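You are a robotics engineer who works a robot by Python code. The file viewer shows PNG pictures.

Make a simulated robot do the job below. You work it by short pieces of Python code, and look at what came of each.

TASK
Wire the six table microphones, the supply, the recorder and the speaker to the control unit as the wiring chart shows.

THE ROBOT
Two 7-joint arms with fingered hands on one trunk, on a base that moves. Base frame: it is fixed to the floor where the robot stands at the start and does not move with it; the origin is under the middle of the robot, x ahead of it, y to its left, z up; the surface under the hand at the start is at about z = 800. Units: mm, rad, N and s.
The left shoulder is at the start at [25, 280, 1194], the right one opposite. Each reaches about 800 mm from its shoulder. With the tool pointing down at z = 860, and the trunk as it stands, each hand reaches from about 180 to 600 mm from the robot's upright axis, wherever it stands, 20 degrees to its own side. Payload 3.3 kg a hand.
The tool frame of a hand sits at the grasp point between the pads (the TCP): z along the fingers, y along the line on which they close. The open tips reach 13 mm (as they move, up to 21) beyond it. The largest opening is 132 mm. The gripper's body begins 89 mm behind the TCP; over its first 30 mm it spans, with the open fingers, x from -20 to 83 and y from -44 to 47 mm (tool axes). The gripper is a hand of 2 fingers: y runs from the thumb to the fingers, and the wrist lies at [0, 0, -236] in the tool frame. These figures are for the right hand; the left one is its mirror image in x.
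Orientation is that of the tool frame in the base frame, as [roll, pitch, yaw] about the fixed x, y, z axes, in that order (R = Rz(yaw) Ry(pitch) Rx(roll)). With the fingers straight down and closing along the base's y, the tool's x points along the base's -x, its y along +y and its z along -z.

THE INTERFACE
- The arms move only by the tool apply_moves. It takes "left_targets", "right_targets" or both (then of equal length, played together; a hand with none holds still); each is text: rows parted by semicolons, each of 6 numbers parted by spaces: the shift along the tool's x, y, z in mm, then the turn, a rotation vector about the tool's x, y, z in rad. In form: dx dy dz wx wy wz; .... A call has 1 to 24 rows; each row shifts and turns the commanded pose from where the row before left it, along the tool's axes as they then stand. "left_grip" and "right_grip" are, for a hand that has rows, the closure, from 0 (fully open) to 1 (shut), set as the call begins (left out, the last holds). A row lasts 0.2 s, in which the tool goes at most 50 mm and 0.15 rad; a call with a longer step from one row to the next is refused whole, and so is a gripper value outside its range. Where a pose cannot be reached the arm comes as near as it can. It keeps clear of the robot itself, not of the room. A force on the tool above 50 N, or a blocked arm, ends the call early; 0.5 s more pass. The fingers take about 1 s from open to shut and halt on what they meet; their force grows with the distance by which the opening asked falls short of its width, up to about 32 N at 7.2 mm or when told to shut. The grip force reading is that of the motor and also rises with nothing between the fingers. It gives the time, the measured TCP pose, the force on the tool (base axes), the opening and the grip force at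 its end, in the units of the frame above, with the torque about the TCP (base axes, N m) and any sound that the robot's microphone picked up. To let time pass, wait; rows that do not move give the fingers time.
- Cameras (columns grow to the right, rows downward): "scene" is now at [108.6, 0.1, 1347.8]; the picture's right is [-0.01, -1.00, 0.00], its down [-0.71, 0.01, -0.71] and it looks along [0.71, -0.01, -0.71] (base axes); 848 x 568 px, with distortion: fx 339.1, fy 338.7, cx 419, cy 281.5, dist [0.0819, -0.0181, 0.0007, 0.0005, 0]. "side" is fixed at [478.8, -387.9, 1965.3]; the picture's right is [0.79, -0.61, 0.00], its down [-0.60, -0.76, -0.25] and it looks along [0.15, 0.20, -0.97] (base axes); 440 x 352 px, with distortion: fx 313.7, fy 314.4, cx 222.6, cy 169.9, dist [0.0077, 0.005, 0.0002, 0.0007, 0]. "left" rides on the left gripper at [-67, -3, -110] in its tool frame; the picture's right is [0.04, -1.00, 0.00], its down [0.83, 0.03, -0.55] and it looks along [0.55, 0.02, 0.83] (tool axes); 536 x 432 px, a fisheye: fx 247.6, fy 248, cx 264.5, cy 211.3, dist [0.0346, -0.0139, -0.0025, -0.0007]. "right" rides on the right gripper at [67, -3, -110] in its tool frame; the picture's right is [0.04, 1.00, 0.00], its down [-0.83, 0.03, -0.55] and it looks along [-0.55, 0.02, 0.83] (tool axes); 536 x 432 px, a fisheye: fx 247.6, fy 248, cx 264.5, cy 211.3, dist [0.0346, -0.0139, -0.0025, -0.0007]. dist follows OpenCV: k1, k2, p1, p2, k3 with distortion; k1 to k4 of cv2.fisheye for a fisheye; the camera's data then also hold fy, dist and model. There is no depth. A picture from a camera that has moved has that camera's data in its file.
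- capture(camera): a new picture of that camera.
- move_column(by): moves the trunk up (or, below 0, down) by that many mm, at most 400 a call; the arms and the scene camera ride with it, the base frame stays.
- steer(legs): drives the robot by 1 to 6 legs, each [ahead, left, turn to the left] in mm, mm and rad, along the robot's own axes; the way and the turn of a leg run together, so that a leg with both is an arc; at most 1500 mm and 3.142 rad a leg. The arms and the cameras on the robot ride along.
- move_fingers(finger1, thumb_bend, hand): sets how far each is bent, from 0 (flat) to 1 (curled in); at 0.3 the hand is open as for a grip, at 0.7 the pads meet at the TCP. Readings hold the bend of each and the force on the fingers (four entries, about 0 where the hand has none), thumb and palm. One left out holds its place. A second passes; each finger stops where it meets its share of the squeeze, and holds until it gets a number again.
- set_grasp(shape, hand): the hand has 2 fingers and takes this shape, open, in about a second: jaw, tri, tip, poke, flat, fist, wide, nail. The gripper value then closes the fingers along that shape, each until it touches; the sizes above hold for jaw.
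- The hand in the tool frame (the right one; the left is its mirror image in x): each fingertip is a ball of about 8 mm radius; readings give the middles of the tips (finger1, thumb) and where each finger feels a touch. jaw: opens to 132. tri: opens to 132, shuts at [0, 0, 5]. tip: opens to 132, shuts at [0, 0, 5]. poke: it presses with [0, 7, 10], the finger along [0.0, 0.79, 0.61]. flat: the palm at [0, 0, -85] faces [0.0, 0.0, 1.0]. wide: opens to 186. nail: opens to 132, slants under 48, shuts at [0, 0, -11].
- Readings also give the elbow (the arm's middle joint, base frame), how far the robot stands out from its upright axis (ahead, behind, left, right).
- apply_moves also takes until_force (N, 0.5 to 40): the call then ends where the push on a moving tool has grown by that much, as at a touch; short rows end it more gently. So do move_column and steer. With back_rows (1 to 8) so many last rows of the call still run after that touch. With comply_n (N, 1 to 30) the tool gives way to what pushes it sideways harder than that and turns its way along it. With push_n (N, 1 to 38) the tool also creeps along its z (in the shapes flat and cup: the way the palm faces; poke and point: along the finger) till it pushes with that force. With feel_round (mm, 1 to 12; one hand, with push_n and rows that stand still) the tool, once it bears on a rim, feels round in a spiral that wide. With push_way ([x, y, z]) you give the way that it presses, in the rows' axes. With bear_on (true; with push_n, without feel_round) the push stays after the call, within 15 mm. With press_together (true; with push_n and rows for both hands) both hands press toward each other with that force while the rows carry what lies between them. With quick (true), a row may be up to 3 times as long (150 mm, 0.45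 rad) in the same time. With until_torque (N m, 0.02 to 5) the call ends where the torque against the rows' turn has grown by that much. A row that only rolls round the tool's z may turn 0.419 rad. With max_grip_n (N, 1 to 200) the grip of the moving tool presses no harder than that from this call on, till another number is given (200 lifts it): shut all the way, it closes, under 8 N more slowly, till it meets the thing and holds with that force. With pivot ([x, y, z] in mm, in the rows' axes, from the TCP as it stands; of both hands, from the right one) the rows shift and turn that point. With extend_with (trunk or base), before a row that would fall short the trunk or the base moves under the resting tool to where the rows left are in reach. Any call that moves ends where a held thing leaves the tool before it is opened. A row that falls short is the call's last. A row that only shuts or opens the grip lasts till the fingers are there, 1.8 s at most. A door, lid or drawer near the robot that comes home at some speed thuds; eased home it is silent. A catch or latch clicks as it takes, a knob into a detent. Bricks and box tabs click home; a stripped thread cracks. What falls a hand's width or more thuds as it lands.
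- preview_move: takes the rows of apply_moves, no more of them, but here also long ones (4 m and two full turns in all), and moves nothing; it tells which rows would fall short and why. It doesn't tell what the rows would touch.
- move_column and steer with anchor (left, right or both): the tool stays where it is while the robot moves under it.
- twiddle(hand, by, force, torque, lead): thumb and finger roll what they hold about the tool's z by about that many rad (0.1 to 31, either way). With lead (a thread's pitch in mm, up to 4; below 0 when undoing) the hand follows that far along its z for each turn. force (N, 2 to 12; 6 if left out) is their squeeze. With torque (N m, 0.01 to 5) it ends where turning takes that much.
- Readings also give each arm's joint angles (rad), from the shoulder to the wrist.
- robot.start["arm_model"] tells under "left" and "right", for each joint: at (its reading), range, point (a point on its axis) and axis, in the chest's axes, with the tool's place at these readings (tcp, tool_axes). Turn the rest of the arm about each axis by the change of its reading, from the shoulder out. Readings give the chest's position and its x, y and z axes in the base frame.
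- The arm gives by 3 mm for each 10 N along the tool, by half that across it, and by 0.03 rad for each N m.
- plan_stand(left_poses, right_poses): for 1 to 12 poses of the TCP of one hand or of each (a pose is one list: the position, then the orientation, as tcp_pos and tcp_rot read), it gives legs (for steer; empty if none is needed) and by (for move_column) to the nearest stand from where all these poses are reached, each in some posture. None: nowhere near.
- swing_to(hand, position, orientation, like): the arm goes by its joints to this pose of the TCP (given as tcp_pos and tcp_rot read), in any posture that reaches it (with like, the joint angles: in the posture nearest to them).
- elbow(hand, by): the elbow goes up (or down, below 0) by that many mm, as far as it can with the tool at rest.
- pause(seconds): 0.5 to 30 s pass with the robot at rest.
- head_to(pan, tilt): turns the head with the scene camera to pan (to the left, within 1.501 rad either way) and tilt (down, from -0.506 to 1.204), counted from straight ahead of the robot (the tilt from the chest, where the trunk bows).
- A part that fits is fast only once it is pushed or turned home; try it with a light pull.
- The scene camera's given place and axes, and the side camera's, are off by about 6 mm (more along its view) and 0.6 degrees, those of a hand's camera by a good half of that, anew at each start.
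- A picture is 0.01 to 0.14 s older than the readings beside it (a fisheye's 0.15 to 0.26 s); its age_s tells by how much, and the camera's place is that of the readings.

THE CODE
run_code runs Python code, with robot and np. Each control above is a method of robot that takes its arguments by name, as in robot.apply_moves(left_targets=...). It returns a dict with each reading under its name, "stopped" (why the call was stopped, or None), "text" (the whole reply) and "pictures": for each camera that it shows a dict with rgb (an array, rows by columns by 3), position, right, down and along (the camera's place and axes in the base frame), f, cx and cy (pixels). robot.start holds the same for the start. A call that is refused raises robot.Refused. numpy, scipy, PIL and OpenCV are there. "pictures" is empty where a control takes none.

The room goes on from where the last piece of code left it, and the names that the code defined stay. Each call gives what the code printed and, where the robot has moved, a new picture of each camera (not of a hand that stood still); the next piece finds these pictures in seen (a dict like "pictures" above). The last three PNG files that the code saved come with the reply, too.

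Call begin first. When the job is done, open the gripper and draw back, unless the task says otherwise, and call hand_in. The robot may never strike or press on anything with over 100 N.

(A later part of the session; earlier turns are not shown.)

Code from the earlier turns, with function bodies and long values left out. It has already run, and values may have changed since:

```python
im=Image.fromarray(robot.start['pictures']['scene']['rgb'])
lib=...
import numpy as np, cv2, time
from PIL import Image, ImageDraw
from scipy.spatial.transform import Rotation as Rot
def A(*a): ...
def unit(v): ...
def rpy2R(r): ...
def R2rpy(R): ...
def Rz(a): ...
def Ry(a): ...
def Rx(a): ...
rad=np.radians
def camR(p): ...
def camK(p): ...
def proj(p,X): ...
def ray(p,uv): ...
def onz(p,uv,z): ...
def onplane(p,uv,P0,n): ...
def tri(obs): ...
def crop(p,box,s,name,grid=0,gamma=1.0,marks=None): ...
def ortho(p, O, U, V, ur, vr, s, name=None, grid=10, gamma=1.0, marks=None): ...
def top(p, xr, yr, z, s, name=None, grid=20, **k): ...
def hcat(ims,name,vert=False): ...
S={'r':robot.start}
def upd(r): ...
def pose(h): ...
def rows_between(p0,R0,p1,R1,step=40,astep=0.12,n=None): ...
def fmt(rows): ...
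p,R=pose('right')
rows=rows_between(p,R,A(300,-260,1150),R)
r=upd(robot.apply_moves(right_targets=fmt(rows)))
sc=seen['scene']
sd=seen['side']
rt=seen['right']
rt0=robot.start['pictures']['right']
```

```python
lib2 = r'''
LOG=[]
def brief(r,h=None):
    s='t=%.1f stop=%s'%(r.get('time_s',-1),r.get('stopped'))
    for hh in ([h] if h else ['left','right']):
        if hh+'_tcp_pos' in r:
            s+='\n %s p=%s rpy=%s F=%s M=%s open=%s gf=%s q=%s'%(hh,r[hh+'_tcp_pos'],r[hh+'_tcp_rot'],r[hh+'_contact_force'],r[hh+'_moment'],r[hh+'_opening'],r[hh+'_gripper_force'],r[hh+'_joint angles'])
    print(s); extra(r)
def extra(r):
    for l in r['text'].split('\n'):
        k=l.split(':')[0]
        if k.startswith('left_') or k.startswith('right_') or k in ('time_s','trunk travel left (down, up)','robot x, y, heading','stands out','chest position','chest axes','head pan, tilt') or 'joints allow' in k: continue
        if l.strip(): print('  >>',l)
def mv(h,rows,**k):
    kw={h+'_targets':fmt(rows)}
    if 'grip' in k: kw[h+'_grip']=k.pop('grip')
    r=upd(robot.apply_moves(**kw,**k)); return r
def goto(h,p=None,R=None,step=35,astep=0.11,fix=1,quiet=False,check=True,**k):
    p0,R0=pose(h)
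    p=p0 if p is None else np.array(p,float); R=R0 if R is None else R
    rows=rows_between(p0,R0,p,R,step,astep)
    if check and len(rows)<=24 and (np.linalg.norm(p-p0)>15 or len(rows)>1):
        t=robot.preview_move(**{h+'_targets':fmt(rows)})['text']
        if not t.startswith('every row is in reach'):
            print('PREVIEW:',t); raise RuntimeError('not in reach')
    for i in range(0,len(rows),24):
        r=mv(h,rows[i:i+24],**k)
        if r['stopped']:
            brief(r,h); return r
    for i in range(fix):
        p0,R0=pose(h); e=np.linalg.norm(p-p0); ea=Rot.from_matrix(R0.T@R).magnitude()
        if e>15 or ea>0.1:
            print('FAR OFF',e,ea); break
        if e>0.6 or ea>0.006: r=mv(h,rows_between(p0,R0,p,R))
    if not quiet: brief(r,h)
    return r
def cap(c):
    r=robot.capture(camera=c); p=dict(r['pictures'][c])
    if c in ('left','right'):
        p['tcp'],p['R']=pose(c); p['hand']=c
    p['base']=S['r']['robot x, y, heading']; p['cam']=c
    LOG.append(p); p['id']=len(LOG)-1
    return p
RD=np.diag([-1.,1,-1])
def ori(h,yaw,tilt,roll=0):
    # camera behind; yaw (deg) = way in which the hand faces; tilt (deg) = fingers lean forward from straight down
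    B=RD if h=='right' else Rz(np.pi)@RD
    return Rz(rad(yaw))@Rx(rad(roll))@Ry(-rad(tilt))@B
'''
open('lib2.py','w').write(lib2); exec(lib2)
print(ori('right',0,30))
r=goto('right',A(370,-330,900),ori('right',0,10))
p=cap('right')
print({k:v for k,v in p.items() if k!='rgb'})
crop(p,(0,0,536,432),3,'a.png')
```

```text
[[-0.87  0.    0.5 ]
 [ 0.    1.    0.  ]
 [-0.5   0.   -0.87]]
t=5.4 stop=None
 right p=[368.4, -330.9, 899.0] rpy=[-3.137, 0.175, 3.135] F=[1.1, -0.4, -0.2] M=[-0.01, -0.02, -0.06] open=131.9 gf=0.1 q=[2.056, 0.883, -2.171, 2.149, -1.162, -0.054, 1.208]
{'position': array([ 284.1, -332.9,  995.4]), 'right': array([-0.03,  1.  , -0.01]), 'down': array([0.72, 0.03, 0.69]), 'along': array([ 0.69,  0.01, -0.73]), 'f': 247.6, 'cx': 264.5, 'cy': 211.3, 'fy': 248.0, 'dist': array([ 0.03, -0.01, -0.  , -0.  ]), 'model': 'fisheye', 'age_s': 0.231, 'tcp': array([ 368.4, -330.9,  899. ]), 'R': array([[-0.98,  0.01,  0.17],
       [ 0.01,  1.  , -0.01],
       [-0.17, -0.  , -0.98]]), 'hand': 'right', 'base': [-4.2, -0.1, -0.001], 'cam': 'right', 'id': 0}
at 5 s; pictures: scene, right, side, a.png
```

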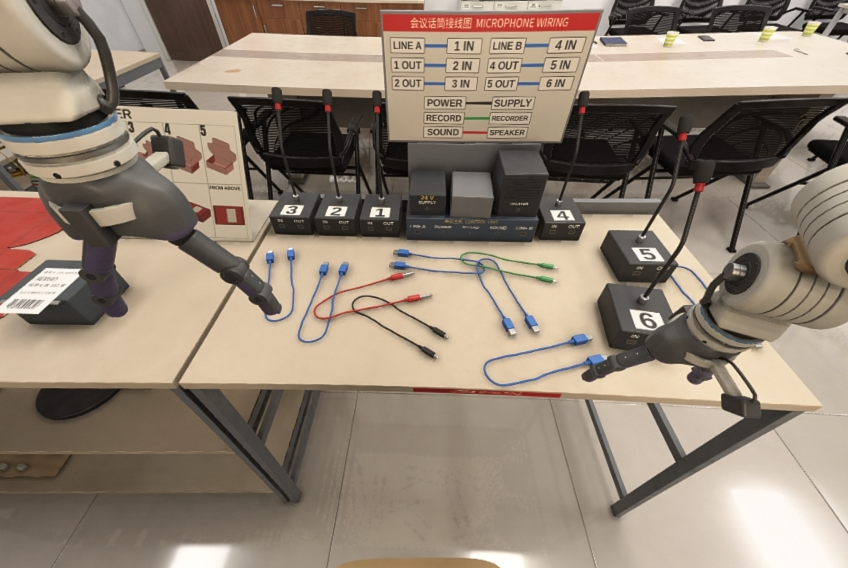

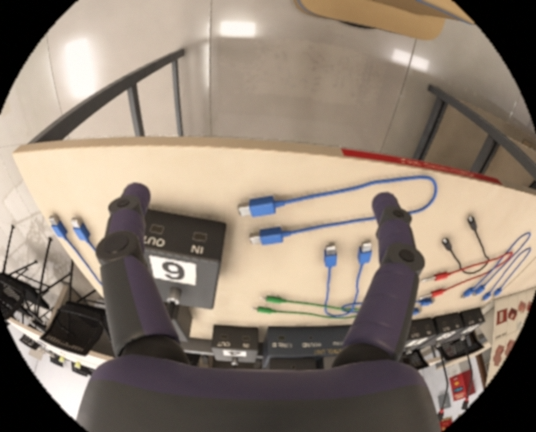

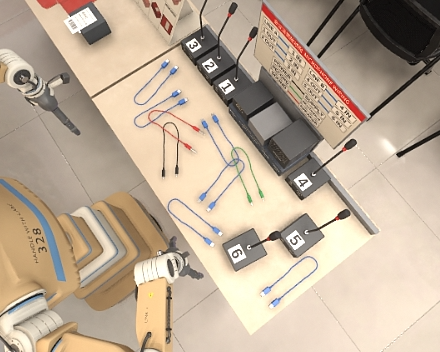

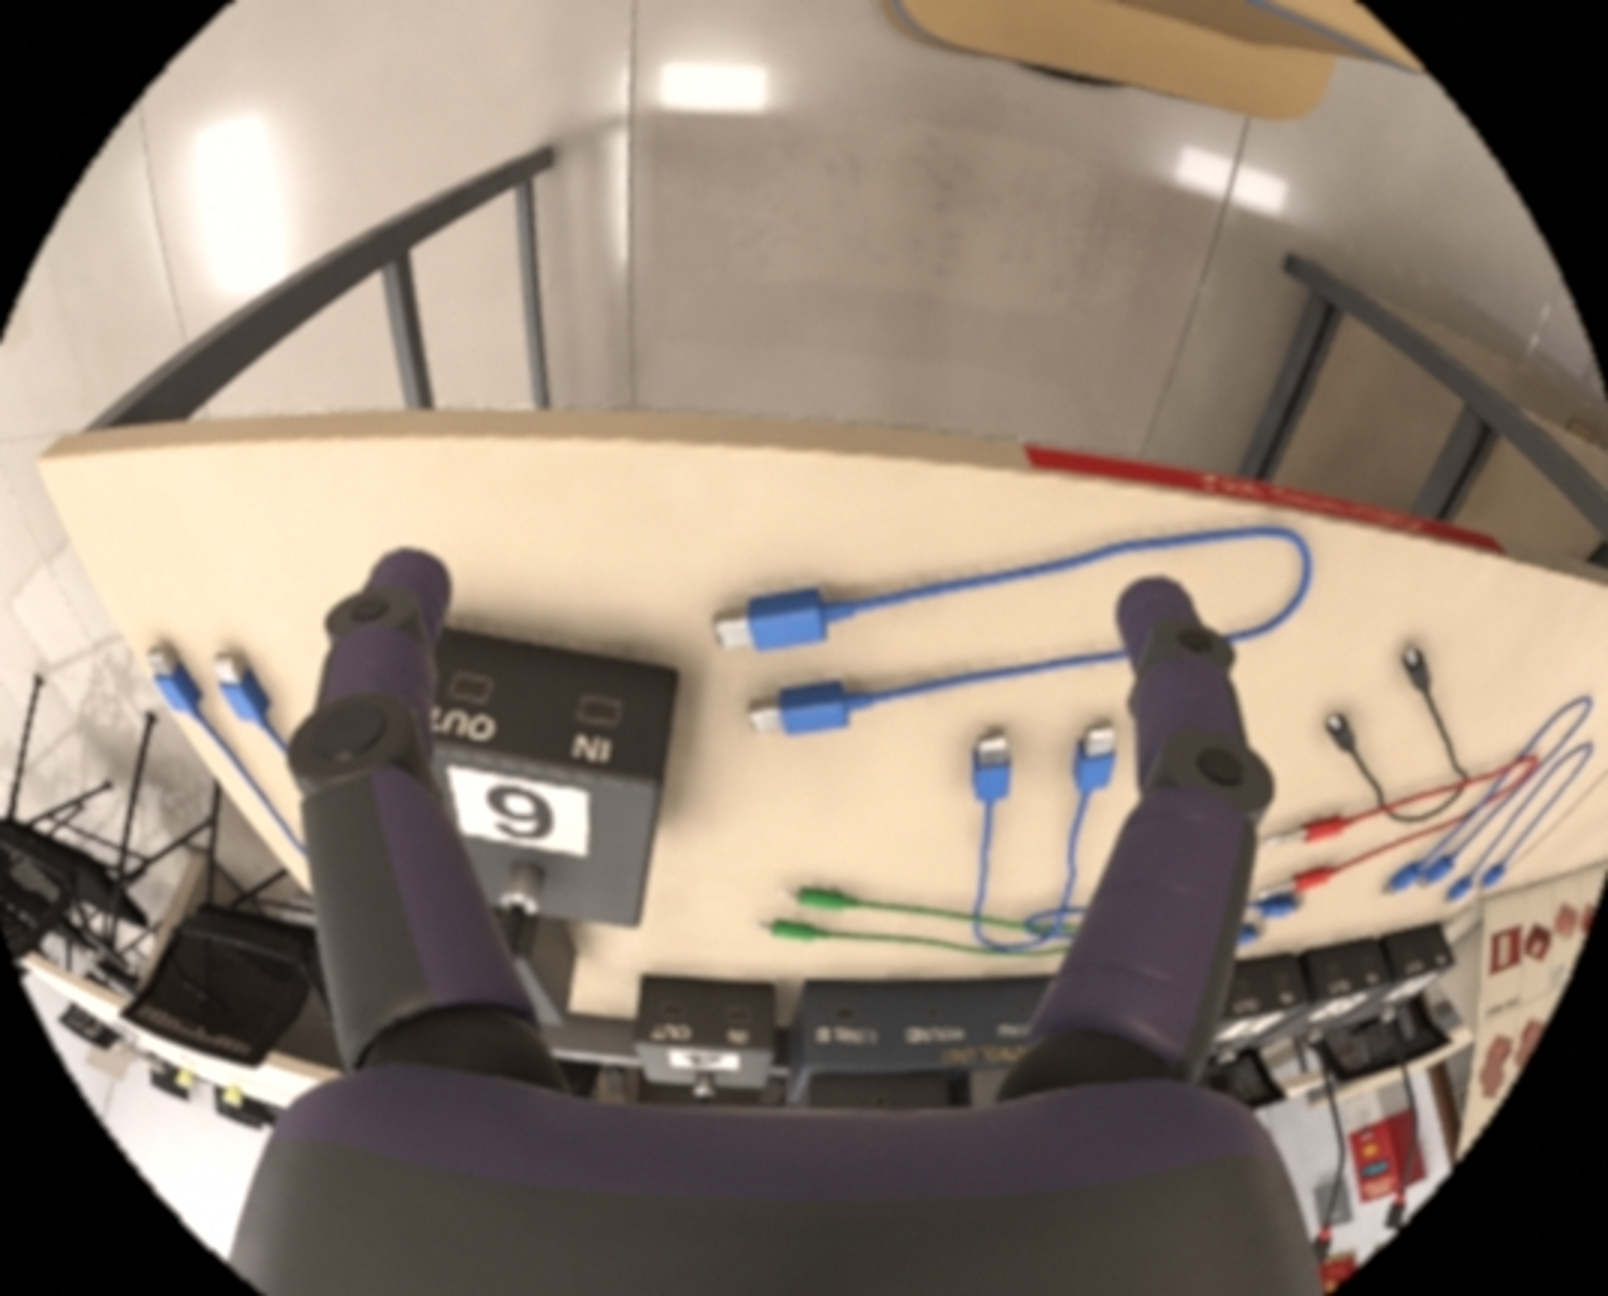

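```python
lib3 = r'''
from scipy.optimize import least_squares
AM=robot.start['arm_model']
def chest():
    r=S['r']; C=np.array(r['chest axes'],float).T; u,s,vt=np.linalg.svd(C); return np.array(r['chest position'],float), u@vt
def fk_c(h,q,pts=False):
    m=AM[h]; R=np.eye(3); t=np.zeros(3); P=[]
    for i in range(7):
        a=unit(m['axis'][i]); pt=np.array(m['point'][i]); P.append(R@pt+t)
        Ri=Rot.from_rotvec(a*(q[i]-m['at'][i])).as_matrix()
        t=t+R@(pt-Ri@pt); R=R@Ri
    T=np.array(m['tool_axes']).T
    if pts: return R@np.array(m['tcp'])+t, R@T, np.array(P)
    return R@np.array(m['tcp'])+t, R@T
def fk(h,q,ch=None):
    c,C=ch or chest(); p,R,P=fk_c(h,q,True); return c+C@p, C@R, c+P@C.T
def ik(h,p,R,q0=None,ch=None,w=0.5):
    c,C=ch or chest(); pc=C.T@(p-c); Rc=C.T@R
    rg=np.array(AM[h]['range']); 
    if q0 is None: q0=np.array(S['r'][h+'_joint angles'])
    q0=np.clip(q0,rg[:,0]+1e-3,rg[:,1]-1e-3)
    def f(q):
        pp,RR=fk_c(h,q); return np.r_[pp-pc,300*Rot.from_matrix(RR@Rc.T).as_rotvec(),w*(q-q0)]
    s=least_squares(f,q0,bounds=(rg[:,0],rg[:,1]))
    return s.x, np.linalg.norm(s.fun[:6])
'''
open('lib3.py','w').write(lib3); exec(lib3)
for h in ('left','right'):
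    print(fk(h,S['r'][h+'_joint angles']), pose(h))
r=goto('right',A(300,-330,1000),ori('right',0,10))
p,R=pose('left')
for sgn in (1,-1):
    rows=[np.r_[0,0,0,0,0,sgn*np.pi/10]]*10
    print(sgn,robot.preview_move(left_targets=fmt(rows))['text'])
```

```text
(array([ 336.99,  224.96, 1094.87]), array([[-1.,  0.,  0.],
       [ 0.,  1.,  0.],
       [-0.,  0., -1.]]), array([[  25.33,  213.1 , 1194.62],
       [  25.33,  279.2 , 1194.65],
       [  77.42,  322.1 , 1250.21],
       [ 213.81,  398.7 , 1383.86],
       [ 292.16,  214.69, 1385.26],
       [ 336.85,  224.84, 1331.29],
       [ 336.84,  224.82, 1276.26]])) (array([ 341.1,  224.8, 1092.1]), array([[-1.,  0., -0.],
       [ 0.,  1., -0.],
       [ 0., -0., -1.]]))
(array([ 366.04, -331.29,  902.38]), array([[-0.98,  0.01,  0.18],
       [ 0.01,  1.  , -0.  ],
       [-0.18, -0.  , -0.98]]), array([[  25.31, -215.2 , 1194.05],
       [  25.38, -281.3 , 1193.88],
       [  75.09, -348.82, 1218.41],
       [ 214.37, -491.49, 1269.27],
       [ 315.29, -331.18, 1205.18],
       [ 324.23, -330.09, 1134.97],
       [ 333.96, -330.39, 1080.91]])) (array([ 368.4, -330.9,  899. ]), array([[-0.98,  0.01,  0.17],
       [ 0.01,  1.  , -0.01],
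       [-0.17, -0.  , -0.98]]))
t=7.2 stop=None
 right p=[302.1, -330.7, 999.5] rpy=[3.135, 0.174, -3.14] F=[0.8, 0.4, 0.4] M=[-0.01, 0.02, -0.02] open=131.9 gf=0.0 q=[2.463, 1.004, -2.087, 2.473, -1.339, 0.284, 1.408]
1 left hand would fall short: row 5, 6, 7, 8, 9, 10 (row 5: joint 3, 7 at its end (1 is at the shoulder); short by 2.0 mm and 0.157 rad; another posture of the arm reaches the last pose; with extend_with the robot looks for a place from which the rows are in reach)
left fingertips at the last pose, as now bent (base frame): [[340.0, 152.0, 1088.0], [340.0, 301.0, 1088.0]]
-1 every row is in reach
left fingertips at the last pose, as now bent (base frame): [[340.0, 152.0, 1088.0], [340.0, 301.0, 1088.0]]
at 7 s; pictures: scene, right, side
```

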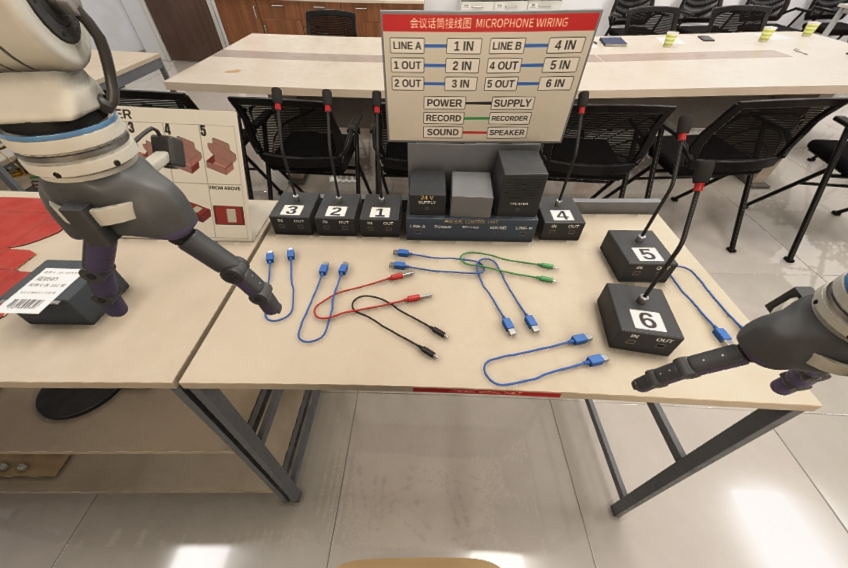

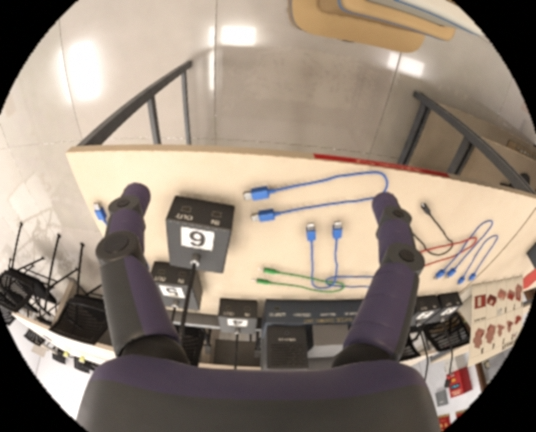

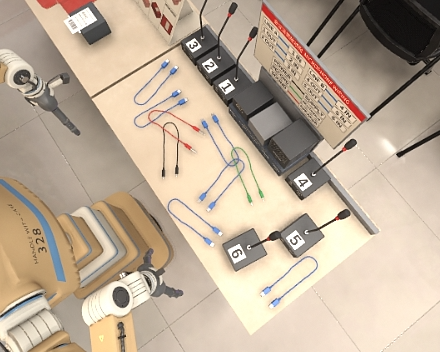

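```python
rows=[np.r_[0,0,0,0,0,-np.pi/10]]*10
r=mv('left',rows); brief(r,'left')
r=goto('left',A(450,100,1000),ori('left',0,10))
p=cap('left'); crop(p,(0,0,536,432),2,'a.png')
r=goto('left',A(470,-100,880),ori('left',-10,20))
p=cap('left'); crop(p,(0,0,536,432),3,'b.png')
```

```text
t=10.4 stop=None
 left p=[338.3, 224.6, 1093.1] rpy=[-3.138, 0.001, 0.001] F=[0.6, 0.2, -0.7] M=[-0.03, -0.02, 0.01] open=131.9 gf=0.0 q=[2.541, 0.476, -2.047, 1.955, -1.278, 0.759, 1.389]
t=12.8 stop=None
 left p=[450.3, 99.1, 1001.0] rpy=[-3.141, -0.184, -0.001] F=[0.3, 0.7, 0.4] M=[0.04, -0.03, -0.01] open=131.9 gf=0.0 q=[2.206, 0.047, -2.082, 1.548, -1.089, 0.433, 1.499]
PREVIEW: left hand would fall short: row 5, 6, 7 (row 5: the arm would meet the robot's body; short by 34.0 mm and 0.035 rad; no clear posture reaches the last pose from here; it does with the base 0.0 mm ahead and -100.0 to the left; it does with the tool turned by [-0.244, 0.035, -0.087] rad about the base axes; with extend_with the robot looks for a place from which the rows are in reach)
left fingertips at the last pose, as now bent (base frame): [[458.0, -172.0, 875.0], [484.0, -25.0, 875.0]]
Traceback (most recent call last):
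  File "code6", line 6, in <module>
    r=goto('left',A(470,-100,880),ori('left',-10,20))
RuntimeError: not in reach
at 13 s; pictures: scene, left, side, a.png
```

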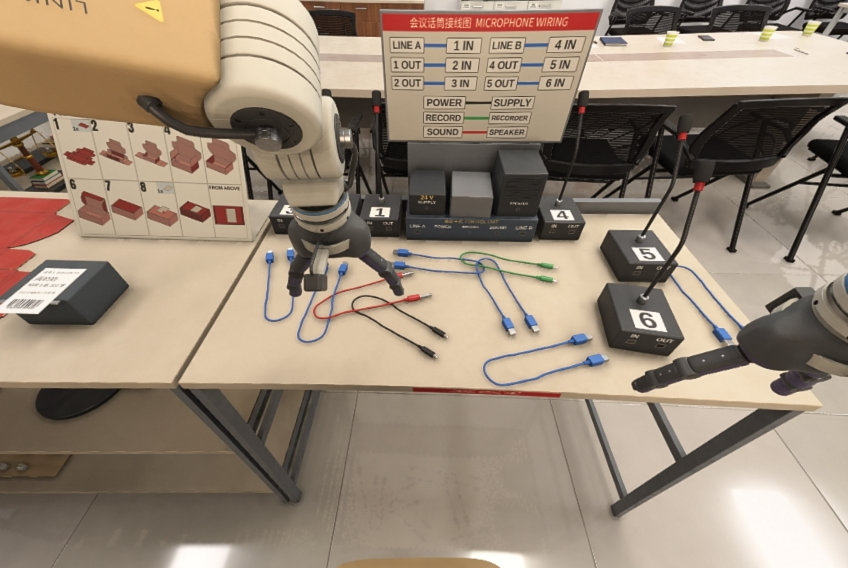

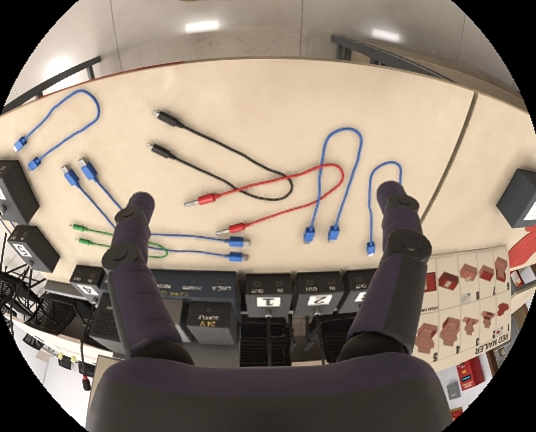

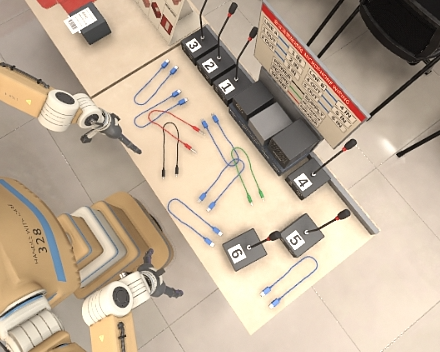

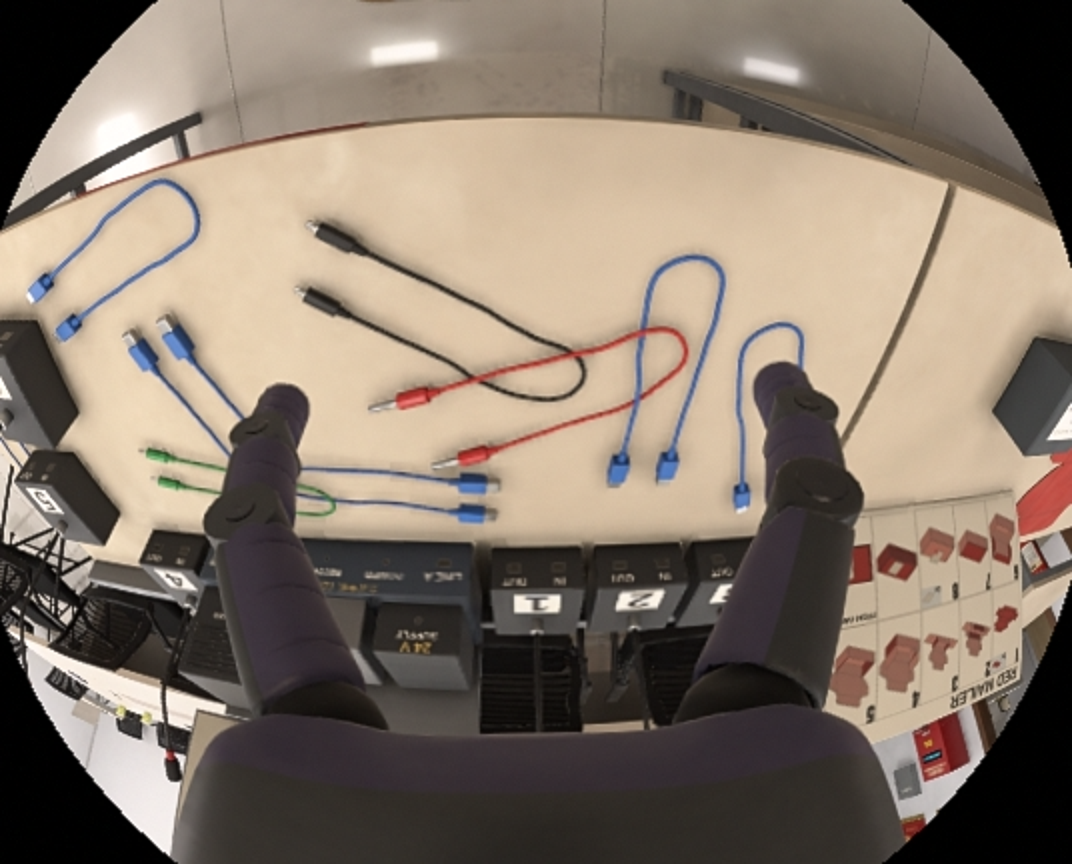

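```python
l0=robot.start['pictures']['left']
a=crop(l0,(240,80,536,432),3,None,grid=20)
b=crop(seen['side'],(0,150,200,352),5,None,grid=20)
hcat([a,b],'a.png')
print(robot.preview_move(left_targets=fmt(rows_between(*pose('left'),A(760,100,850),ori('left',0,30))))['text'])
print(robot.plan_stand(left_poses=[[800,100,830,*R2rpy(ori('left',0,30))],[800,350,830,*R2rpy(ori('left',0,30))],[800,0,830,*R2rpy(ori('left',0,30))]]))
```

```text
left hand would fall short: row 5, 6, 7, 8, 9 (row 5: the arm would meet the robot's body; short by 16.0 mm and 0.017 rad; no clear posture reaches the last pose from here; it does with the base 200.0 mm ahead and 0.0 to the left; with extend_with the robot looks for a place from which the rows are in reach)
left fingertips at the last pose, as now bent (base frame): [[762.0, 27.0, 846.0], [762.0, 176.0, 846.0]]
{'stopped': None, 'text': 'legs: [[225.0, -75.0, 0.0], [0.0, 0.0, -0.262]]\nby: 0.0', 'legs': [[225.0, -75.0, 0.0], [0.0, 0.0, -0.262]], 'by': 0.0, 'pictures': {}}
at 13 s; pictures: scene, side, a.png
```

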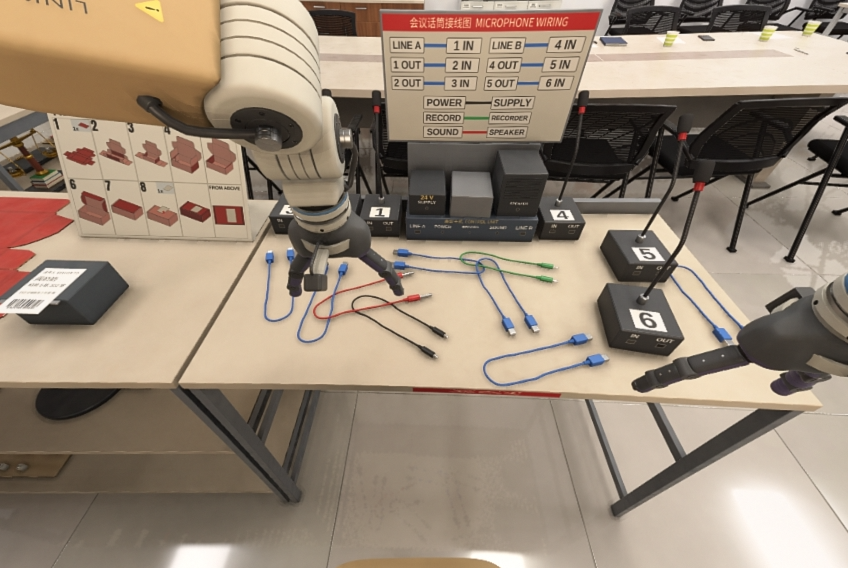

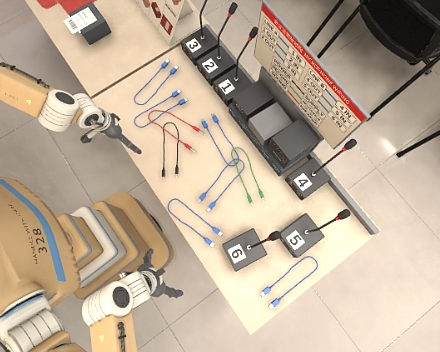

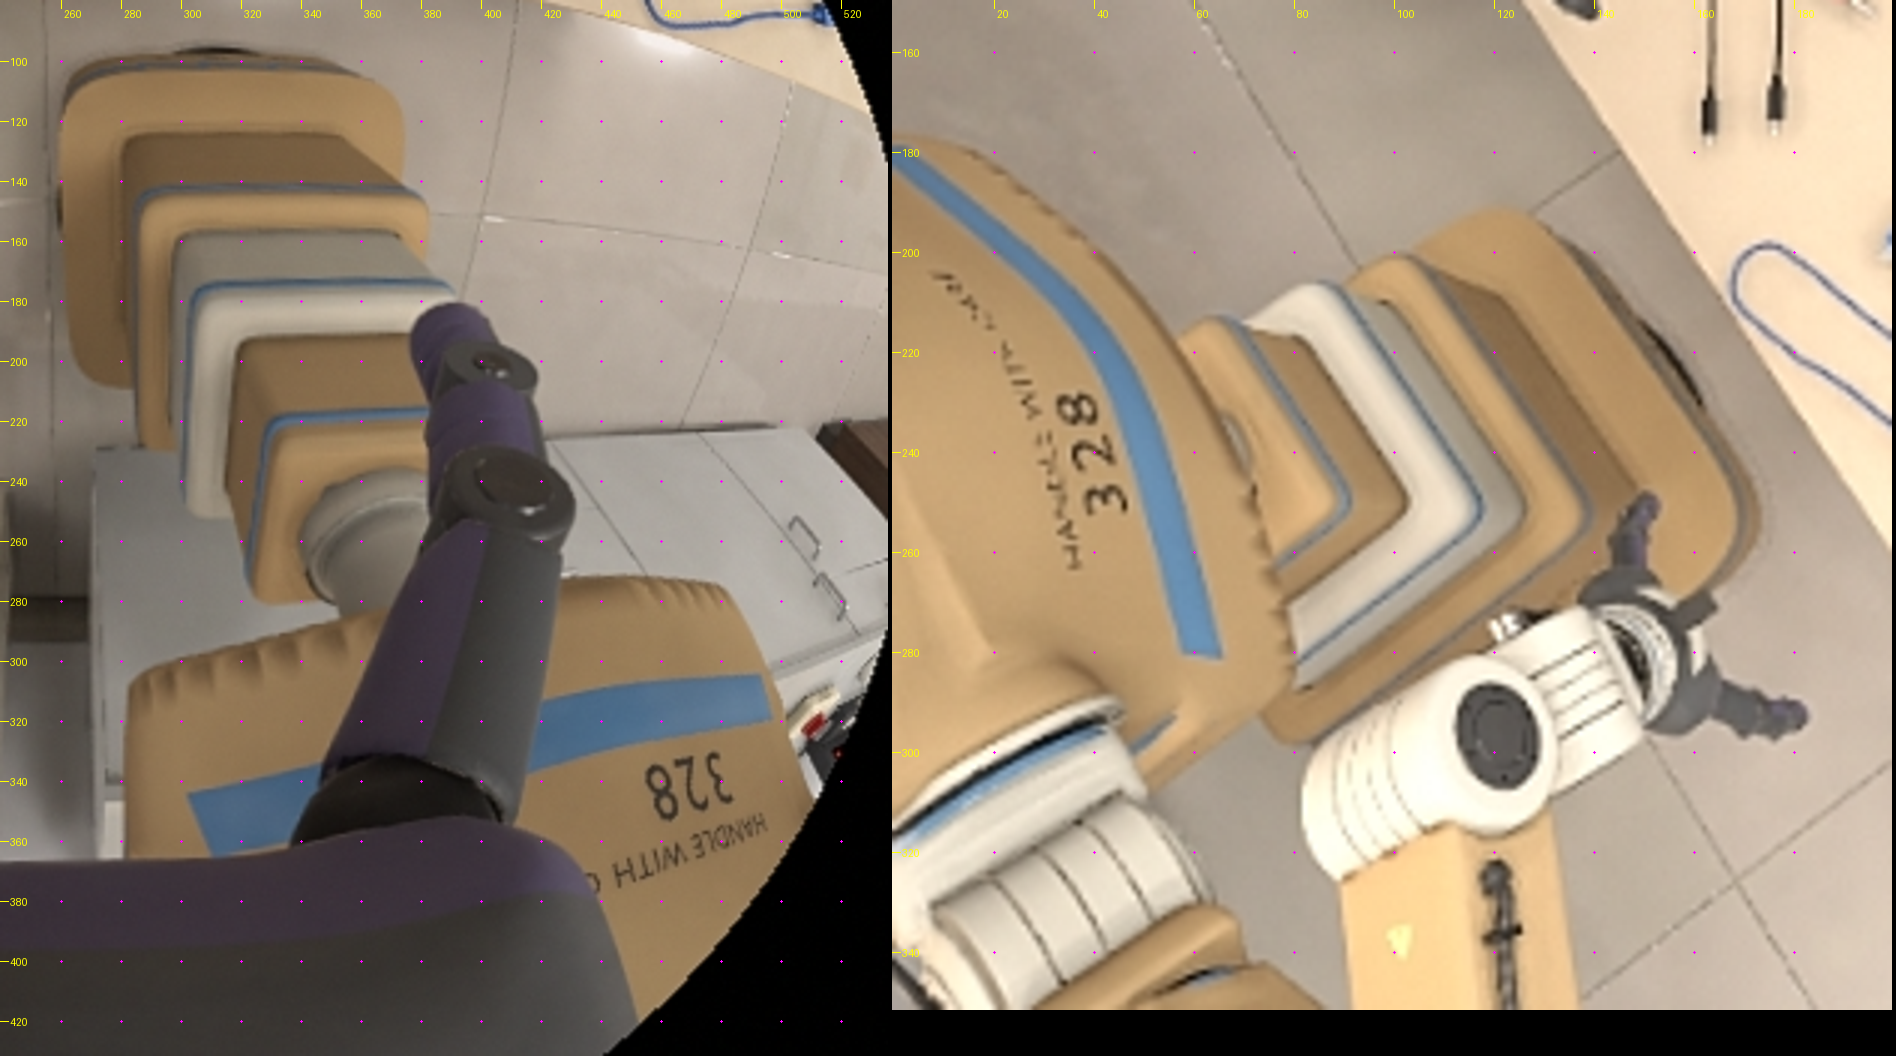

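```python
sd=seen['side']
for a,b in [((288,144),(103,201)),((305,177),(87,207)),((330,220),(68,214)),((302,344),(-3,180)),((493,305),(65,281)),((484,276),(79,285)),((268,108),(125,192))]:
    print(tri([(l0,a),(sd,b)]))
print(onz(seen['scene'],[(296,500),(616,515),(674,485),(316,395)],0))
```

```text
(array([163.43, 158.24, 448.81]), [array([ 0.2, -0.7]), array([-0.5,  0.2])])
(array([124.03, 124.67, 604.2 ]), [array([ 0.7, -1.9]), array([-1.3,  0.2])])
(array([ 93.25,  88.4 , 760.88]), [array([ 1.1, -2.2]), array([-1.6,  0.1])])
(array([  75.8 ,  187.75, 1044.06]), [array([-1.8,  2. ]), array([1.4, 0.6])])
(array([  84.68, -180.14, 1044.52]), [array([ 0.4, -0.8]), array([-0.6,  0.1])])
(array([  85.42, -201.68,  976.98]), [array([-0.3,  0.6]), array([ 0.5, -0.1])])
(array([237.2 , 215.15, 196.66]), [array([ 0.1, -0.9]), array([-0.6,  0.3])])
[[ 428.96  405.72    0.  ]
 [ 380.68 -640.26    0.  ]
 [ 467.8  -869.83    0.  ]
 [ 793.9   418.27    0.  ]]
at 13 s; pictures: none, as the robot has not moved
```

```python
sc=seen['scene']
crop(sd,(170,0,400,320),5,'a.png',grid=20,gamma=0.8)
crop(sc,(560,80,800,370),5,'b.png',grid=20,gamma=0.8)
for n,a,b in [('h6',(704,170),(276,236)),('b6',(645,298),(250,243)),('h5',(685,123),(345,214)),('b5',(640,238),(309,228)),('h4',(584,97),(351,144)),('h1',(377,97),(253,31)),('h2',(328,95),(233,8)),('chartTL',(381,10),(263,1)),('chartTR',(603,11),(369,113))]:
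    print(n,tri([(sc,a),(sd,b)]))
```

```text
h6 (array([ 618.15, -448.64, 1079.03]), [array([-2.8, -0.9]), array([-0.1,  1.4])])
b6 (array([ 562.08, -432.01,  852.19]), [array([-6.7, -3.5]), array([-0.4,  3.6])])
h5 (array([ 810.17, -523.  , 1076.85]), [array([-2.9, -0.9]), array([0.1, 1.9])])
b5 (array([ 760.54, -520.25,  841.02]), [array([-5.1, -2.3]), array([-0.1,  3.3])])
h4 (array([ 965.4 , -383.59, 1081.72]), [array([-2.3, -1.1]), array([0.3, 1.9])])
h1 (array([ 981.13,   89.89, 1086.82]), [array([-3.2, -2.2]), array([1.1, 2.5])])
h2 (array([ 985.56,  201.04, 1087.79]), [array([-2.5, -1.7]), array([1. , 1.8])])
chartTL (array([ 977.51,   65.4 , 1238.26]), [array([-2.9, -2.4]), array([1.1, 2.2])])
chartTR (array([ 969.97, -359.64, 1232.45]), [array([-6. , -3.1]), array([0.8, 5.1])])
at 13 s; pictures: a.png, b.png
```

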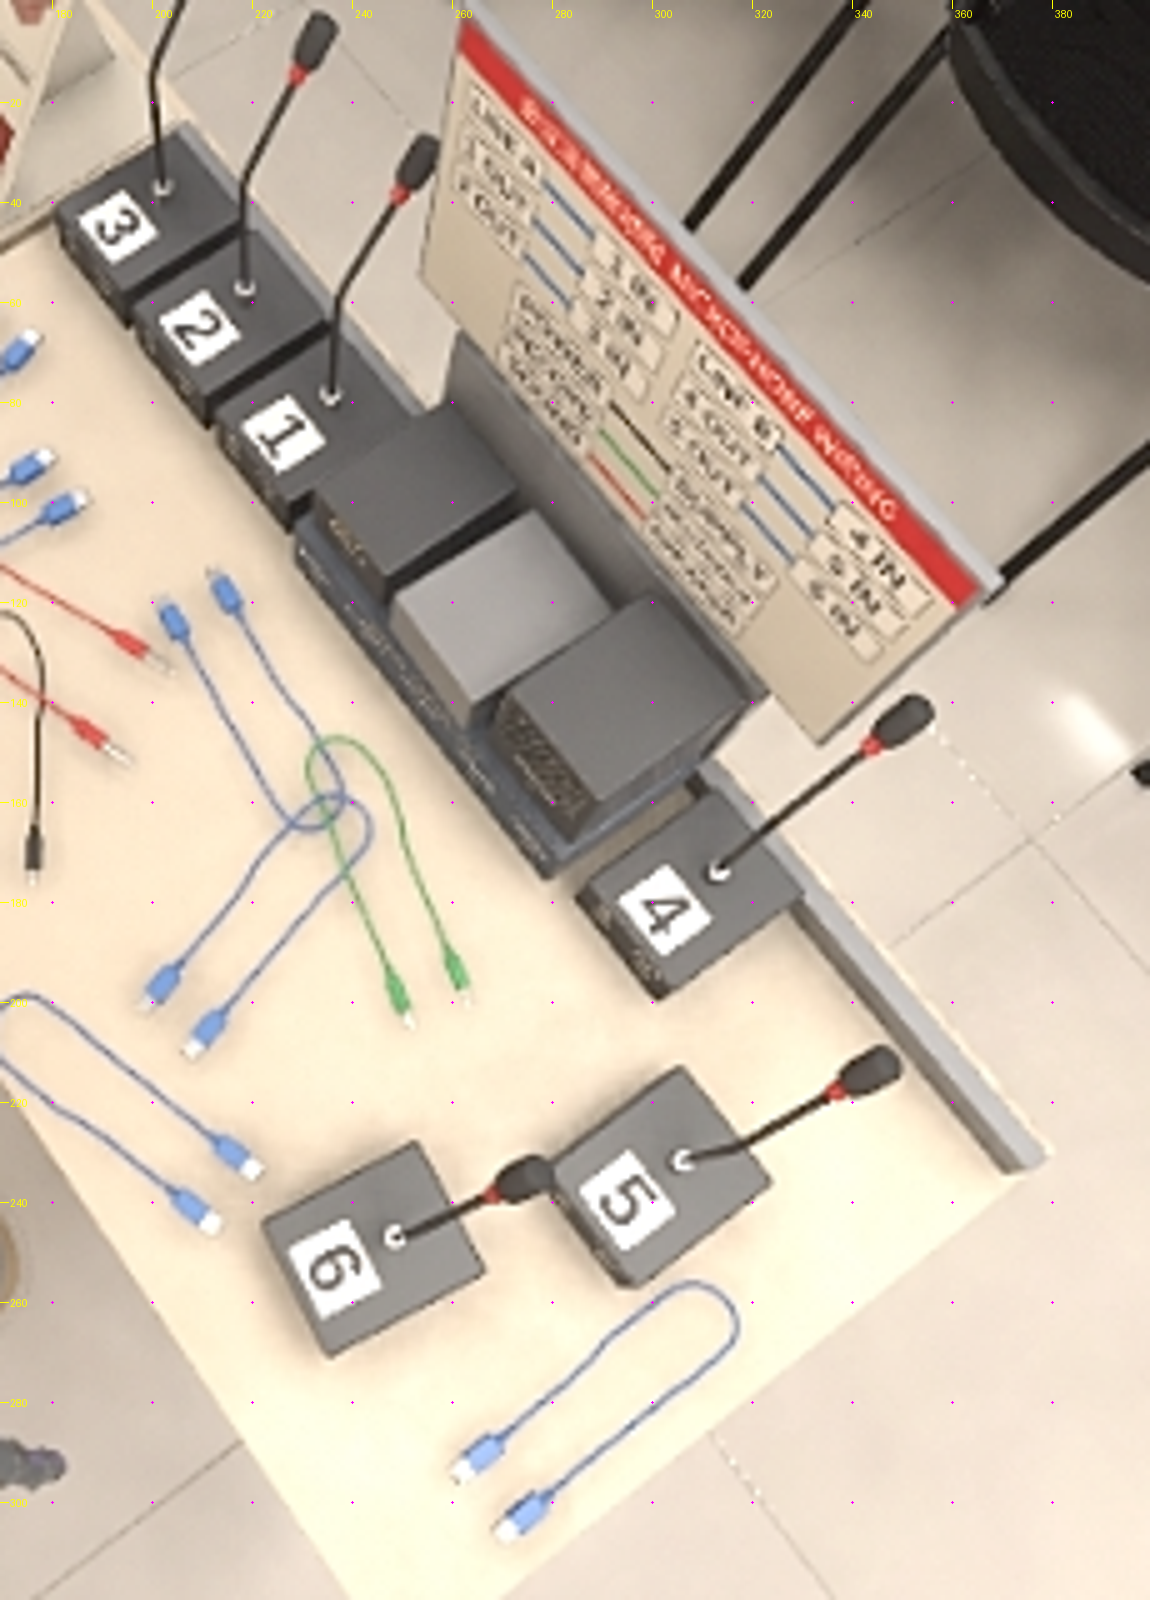

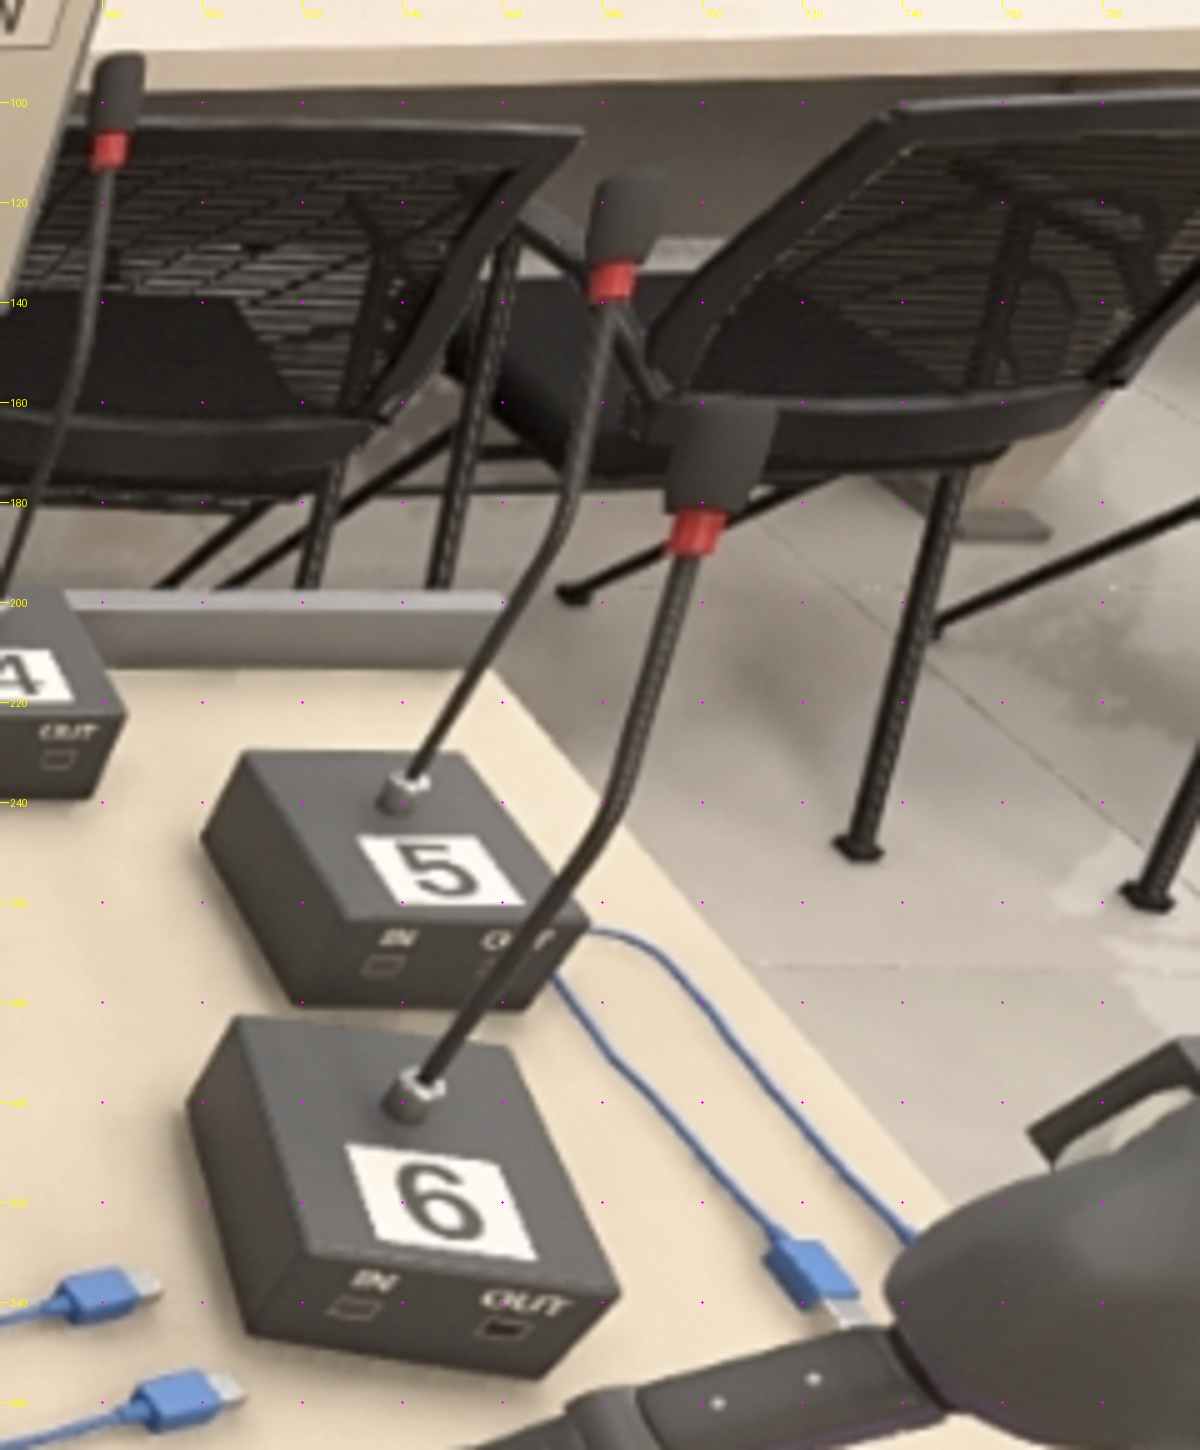

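```python
r=goto('right',A(260,-250,1000),ori('right',0,5))
r=goto('left',A(400,150,980),ori('left',0,15))
r=upd(robot.steer(legs=[[220,-60,0]])); brief(r); print(r['robot x, y, heading'], r['chest position'], r['chest axes'])
s1=cap('scene')
crop(s1,(200,60,700,380),3.2,'a.png',gamma=0.7)
```

```text
PREVIEW: right hand would fall short: row 2, 3 (row 2: joint 3, 4 at its end (1 is at the shoulder); short by 20.0 mm and 0.017 rad; the last pose is in reach with the trunk moved by -50.0 mm; with extend_with the robot looks for a place from which the rows are in reach)
right fingertips at the last pose, as now bent (base frame): [[259.0, -176.0, 994.0], [258.0, -324.0, 994.0]]
Traceback (most recent call last):
  File "code10", line 2, in <module>
    r=goto('right',A(260,-250,1000),ori('right',0,5))
RuntimeError: not in reach
at 13 s; pictures: scene, side
```

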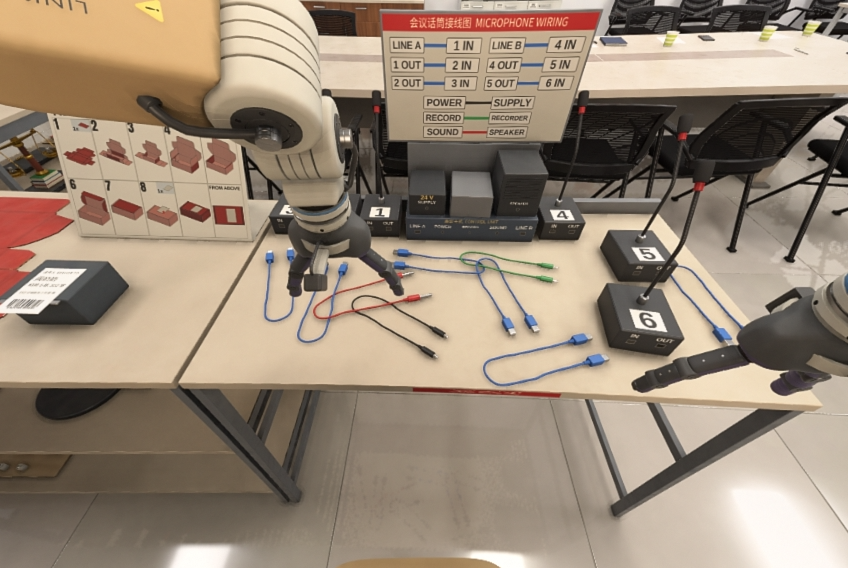

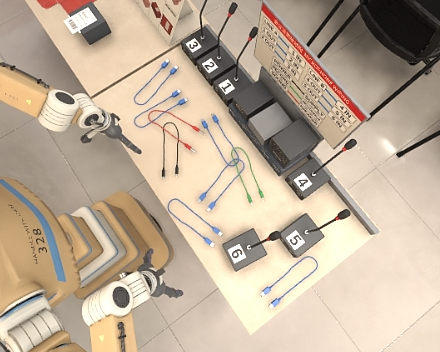

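```python
r=goto('right',A(310,-190,1050),ori('right',0,0))
r=goto('left',A(400,200,980),ori('left',0,15))
r=upd(robot.steer(legs=[[220,-60,0]])); brief(r); print(r['robot x, y, heading'], r['chest position'], r['chest axes'])
s1=cap('scene')
crop(s1,(200,60,700,380),3.2,'a.png',gamma=0.7)
```

```text
t=15.7 stop=None
 right p=[310.1, -191.1, 1049.5] rpy=[3.137, -0.002, -3.139] F=[0.0, -0.6, -0.1] M=[-0.01, -0.01, -0.03] open=131.9 gf=0.1 q=[2.412, 0.463, -1.911, 2.145, -1.201, 0.628, 1.672]
t=17.8 stop=None
 left p=[401.8, 199.6, 981.0] rpy=[-3.141, -0.26, -0.001] F=[0.6, -0.3, 0.1] M=[-0.01, 0.0, 0.01] open=131.9 gf=0.0 q=[2.267, 0.412, -2.119, 2.091, -1.066, 0.143, 1.611]
t=20.1 stop=None
 left p=[621.8, 142.6, 980.6] rpy=[-3.14, -0.264, 0.003] F=[0.1, -0.1, 0.5] M=[0.03, 0.04, -0.02] open=131.9 gf=0.1 q=[2.269, 0.412, -2.117, 2.094, -1.068, 0.143, 1.614]
 right p=[531.4, -248.2, 1050.4] rpy=[3.137, -0.001, -3.131] F=[-0.2, -0.5, -0.2] M=[-0.03, -0.02, -0.03] open=131.9 gf=0.1 q=[2.414, 0.466, -1.911, 2.147, -1.201, 0.628, 1.672]
[221.6, -60.1, 0.002] [230.2, -59.6, 1193.7] [[0.9996, 0.0057, -0.0284], [-0.0057, 1.0, -0.0001], [0.0284, 0.0002, 0.9996]]
at 20 s; pictures: scene, right, left, side, a.png
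```

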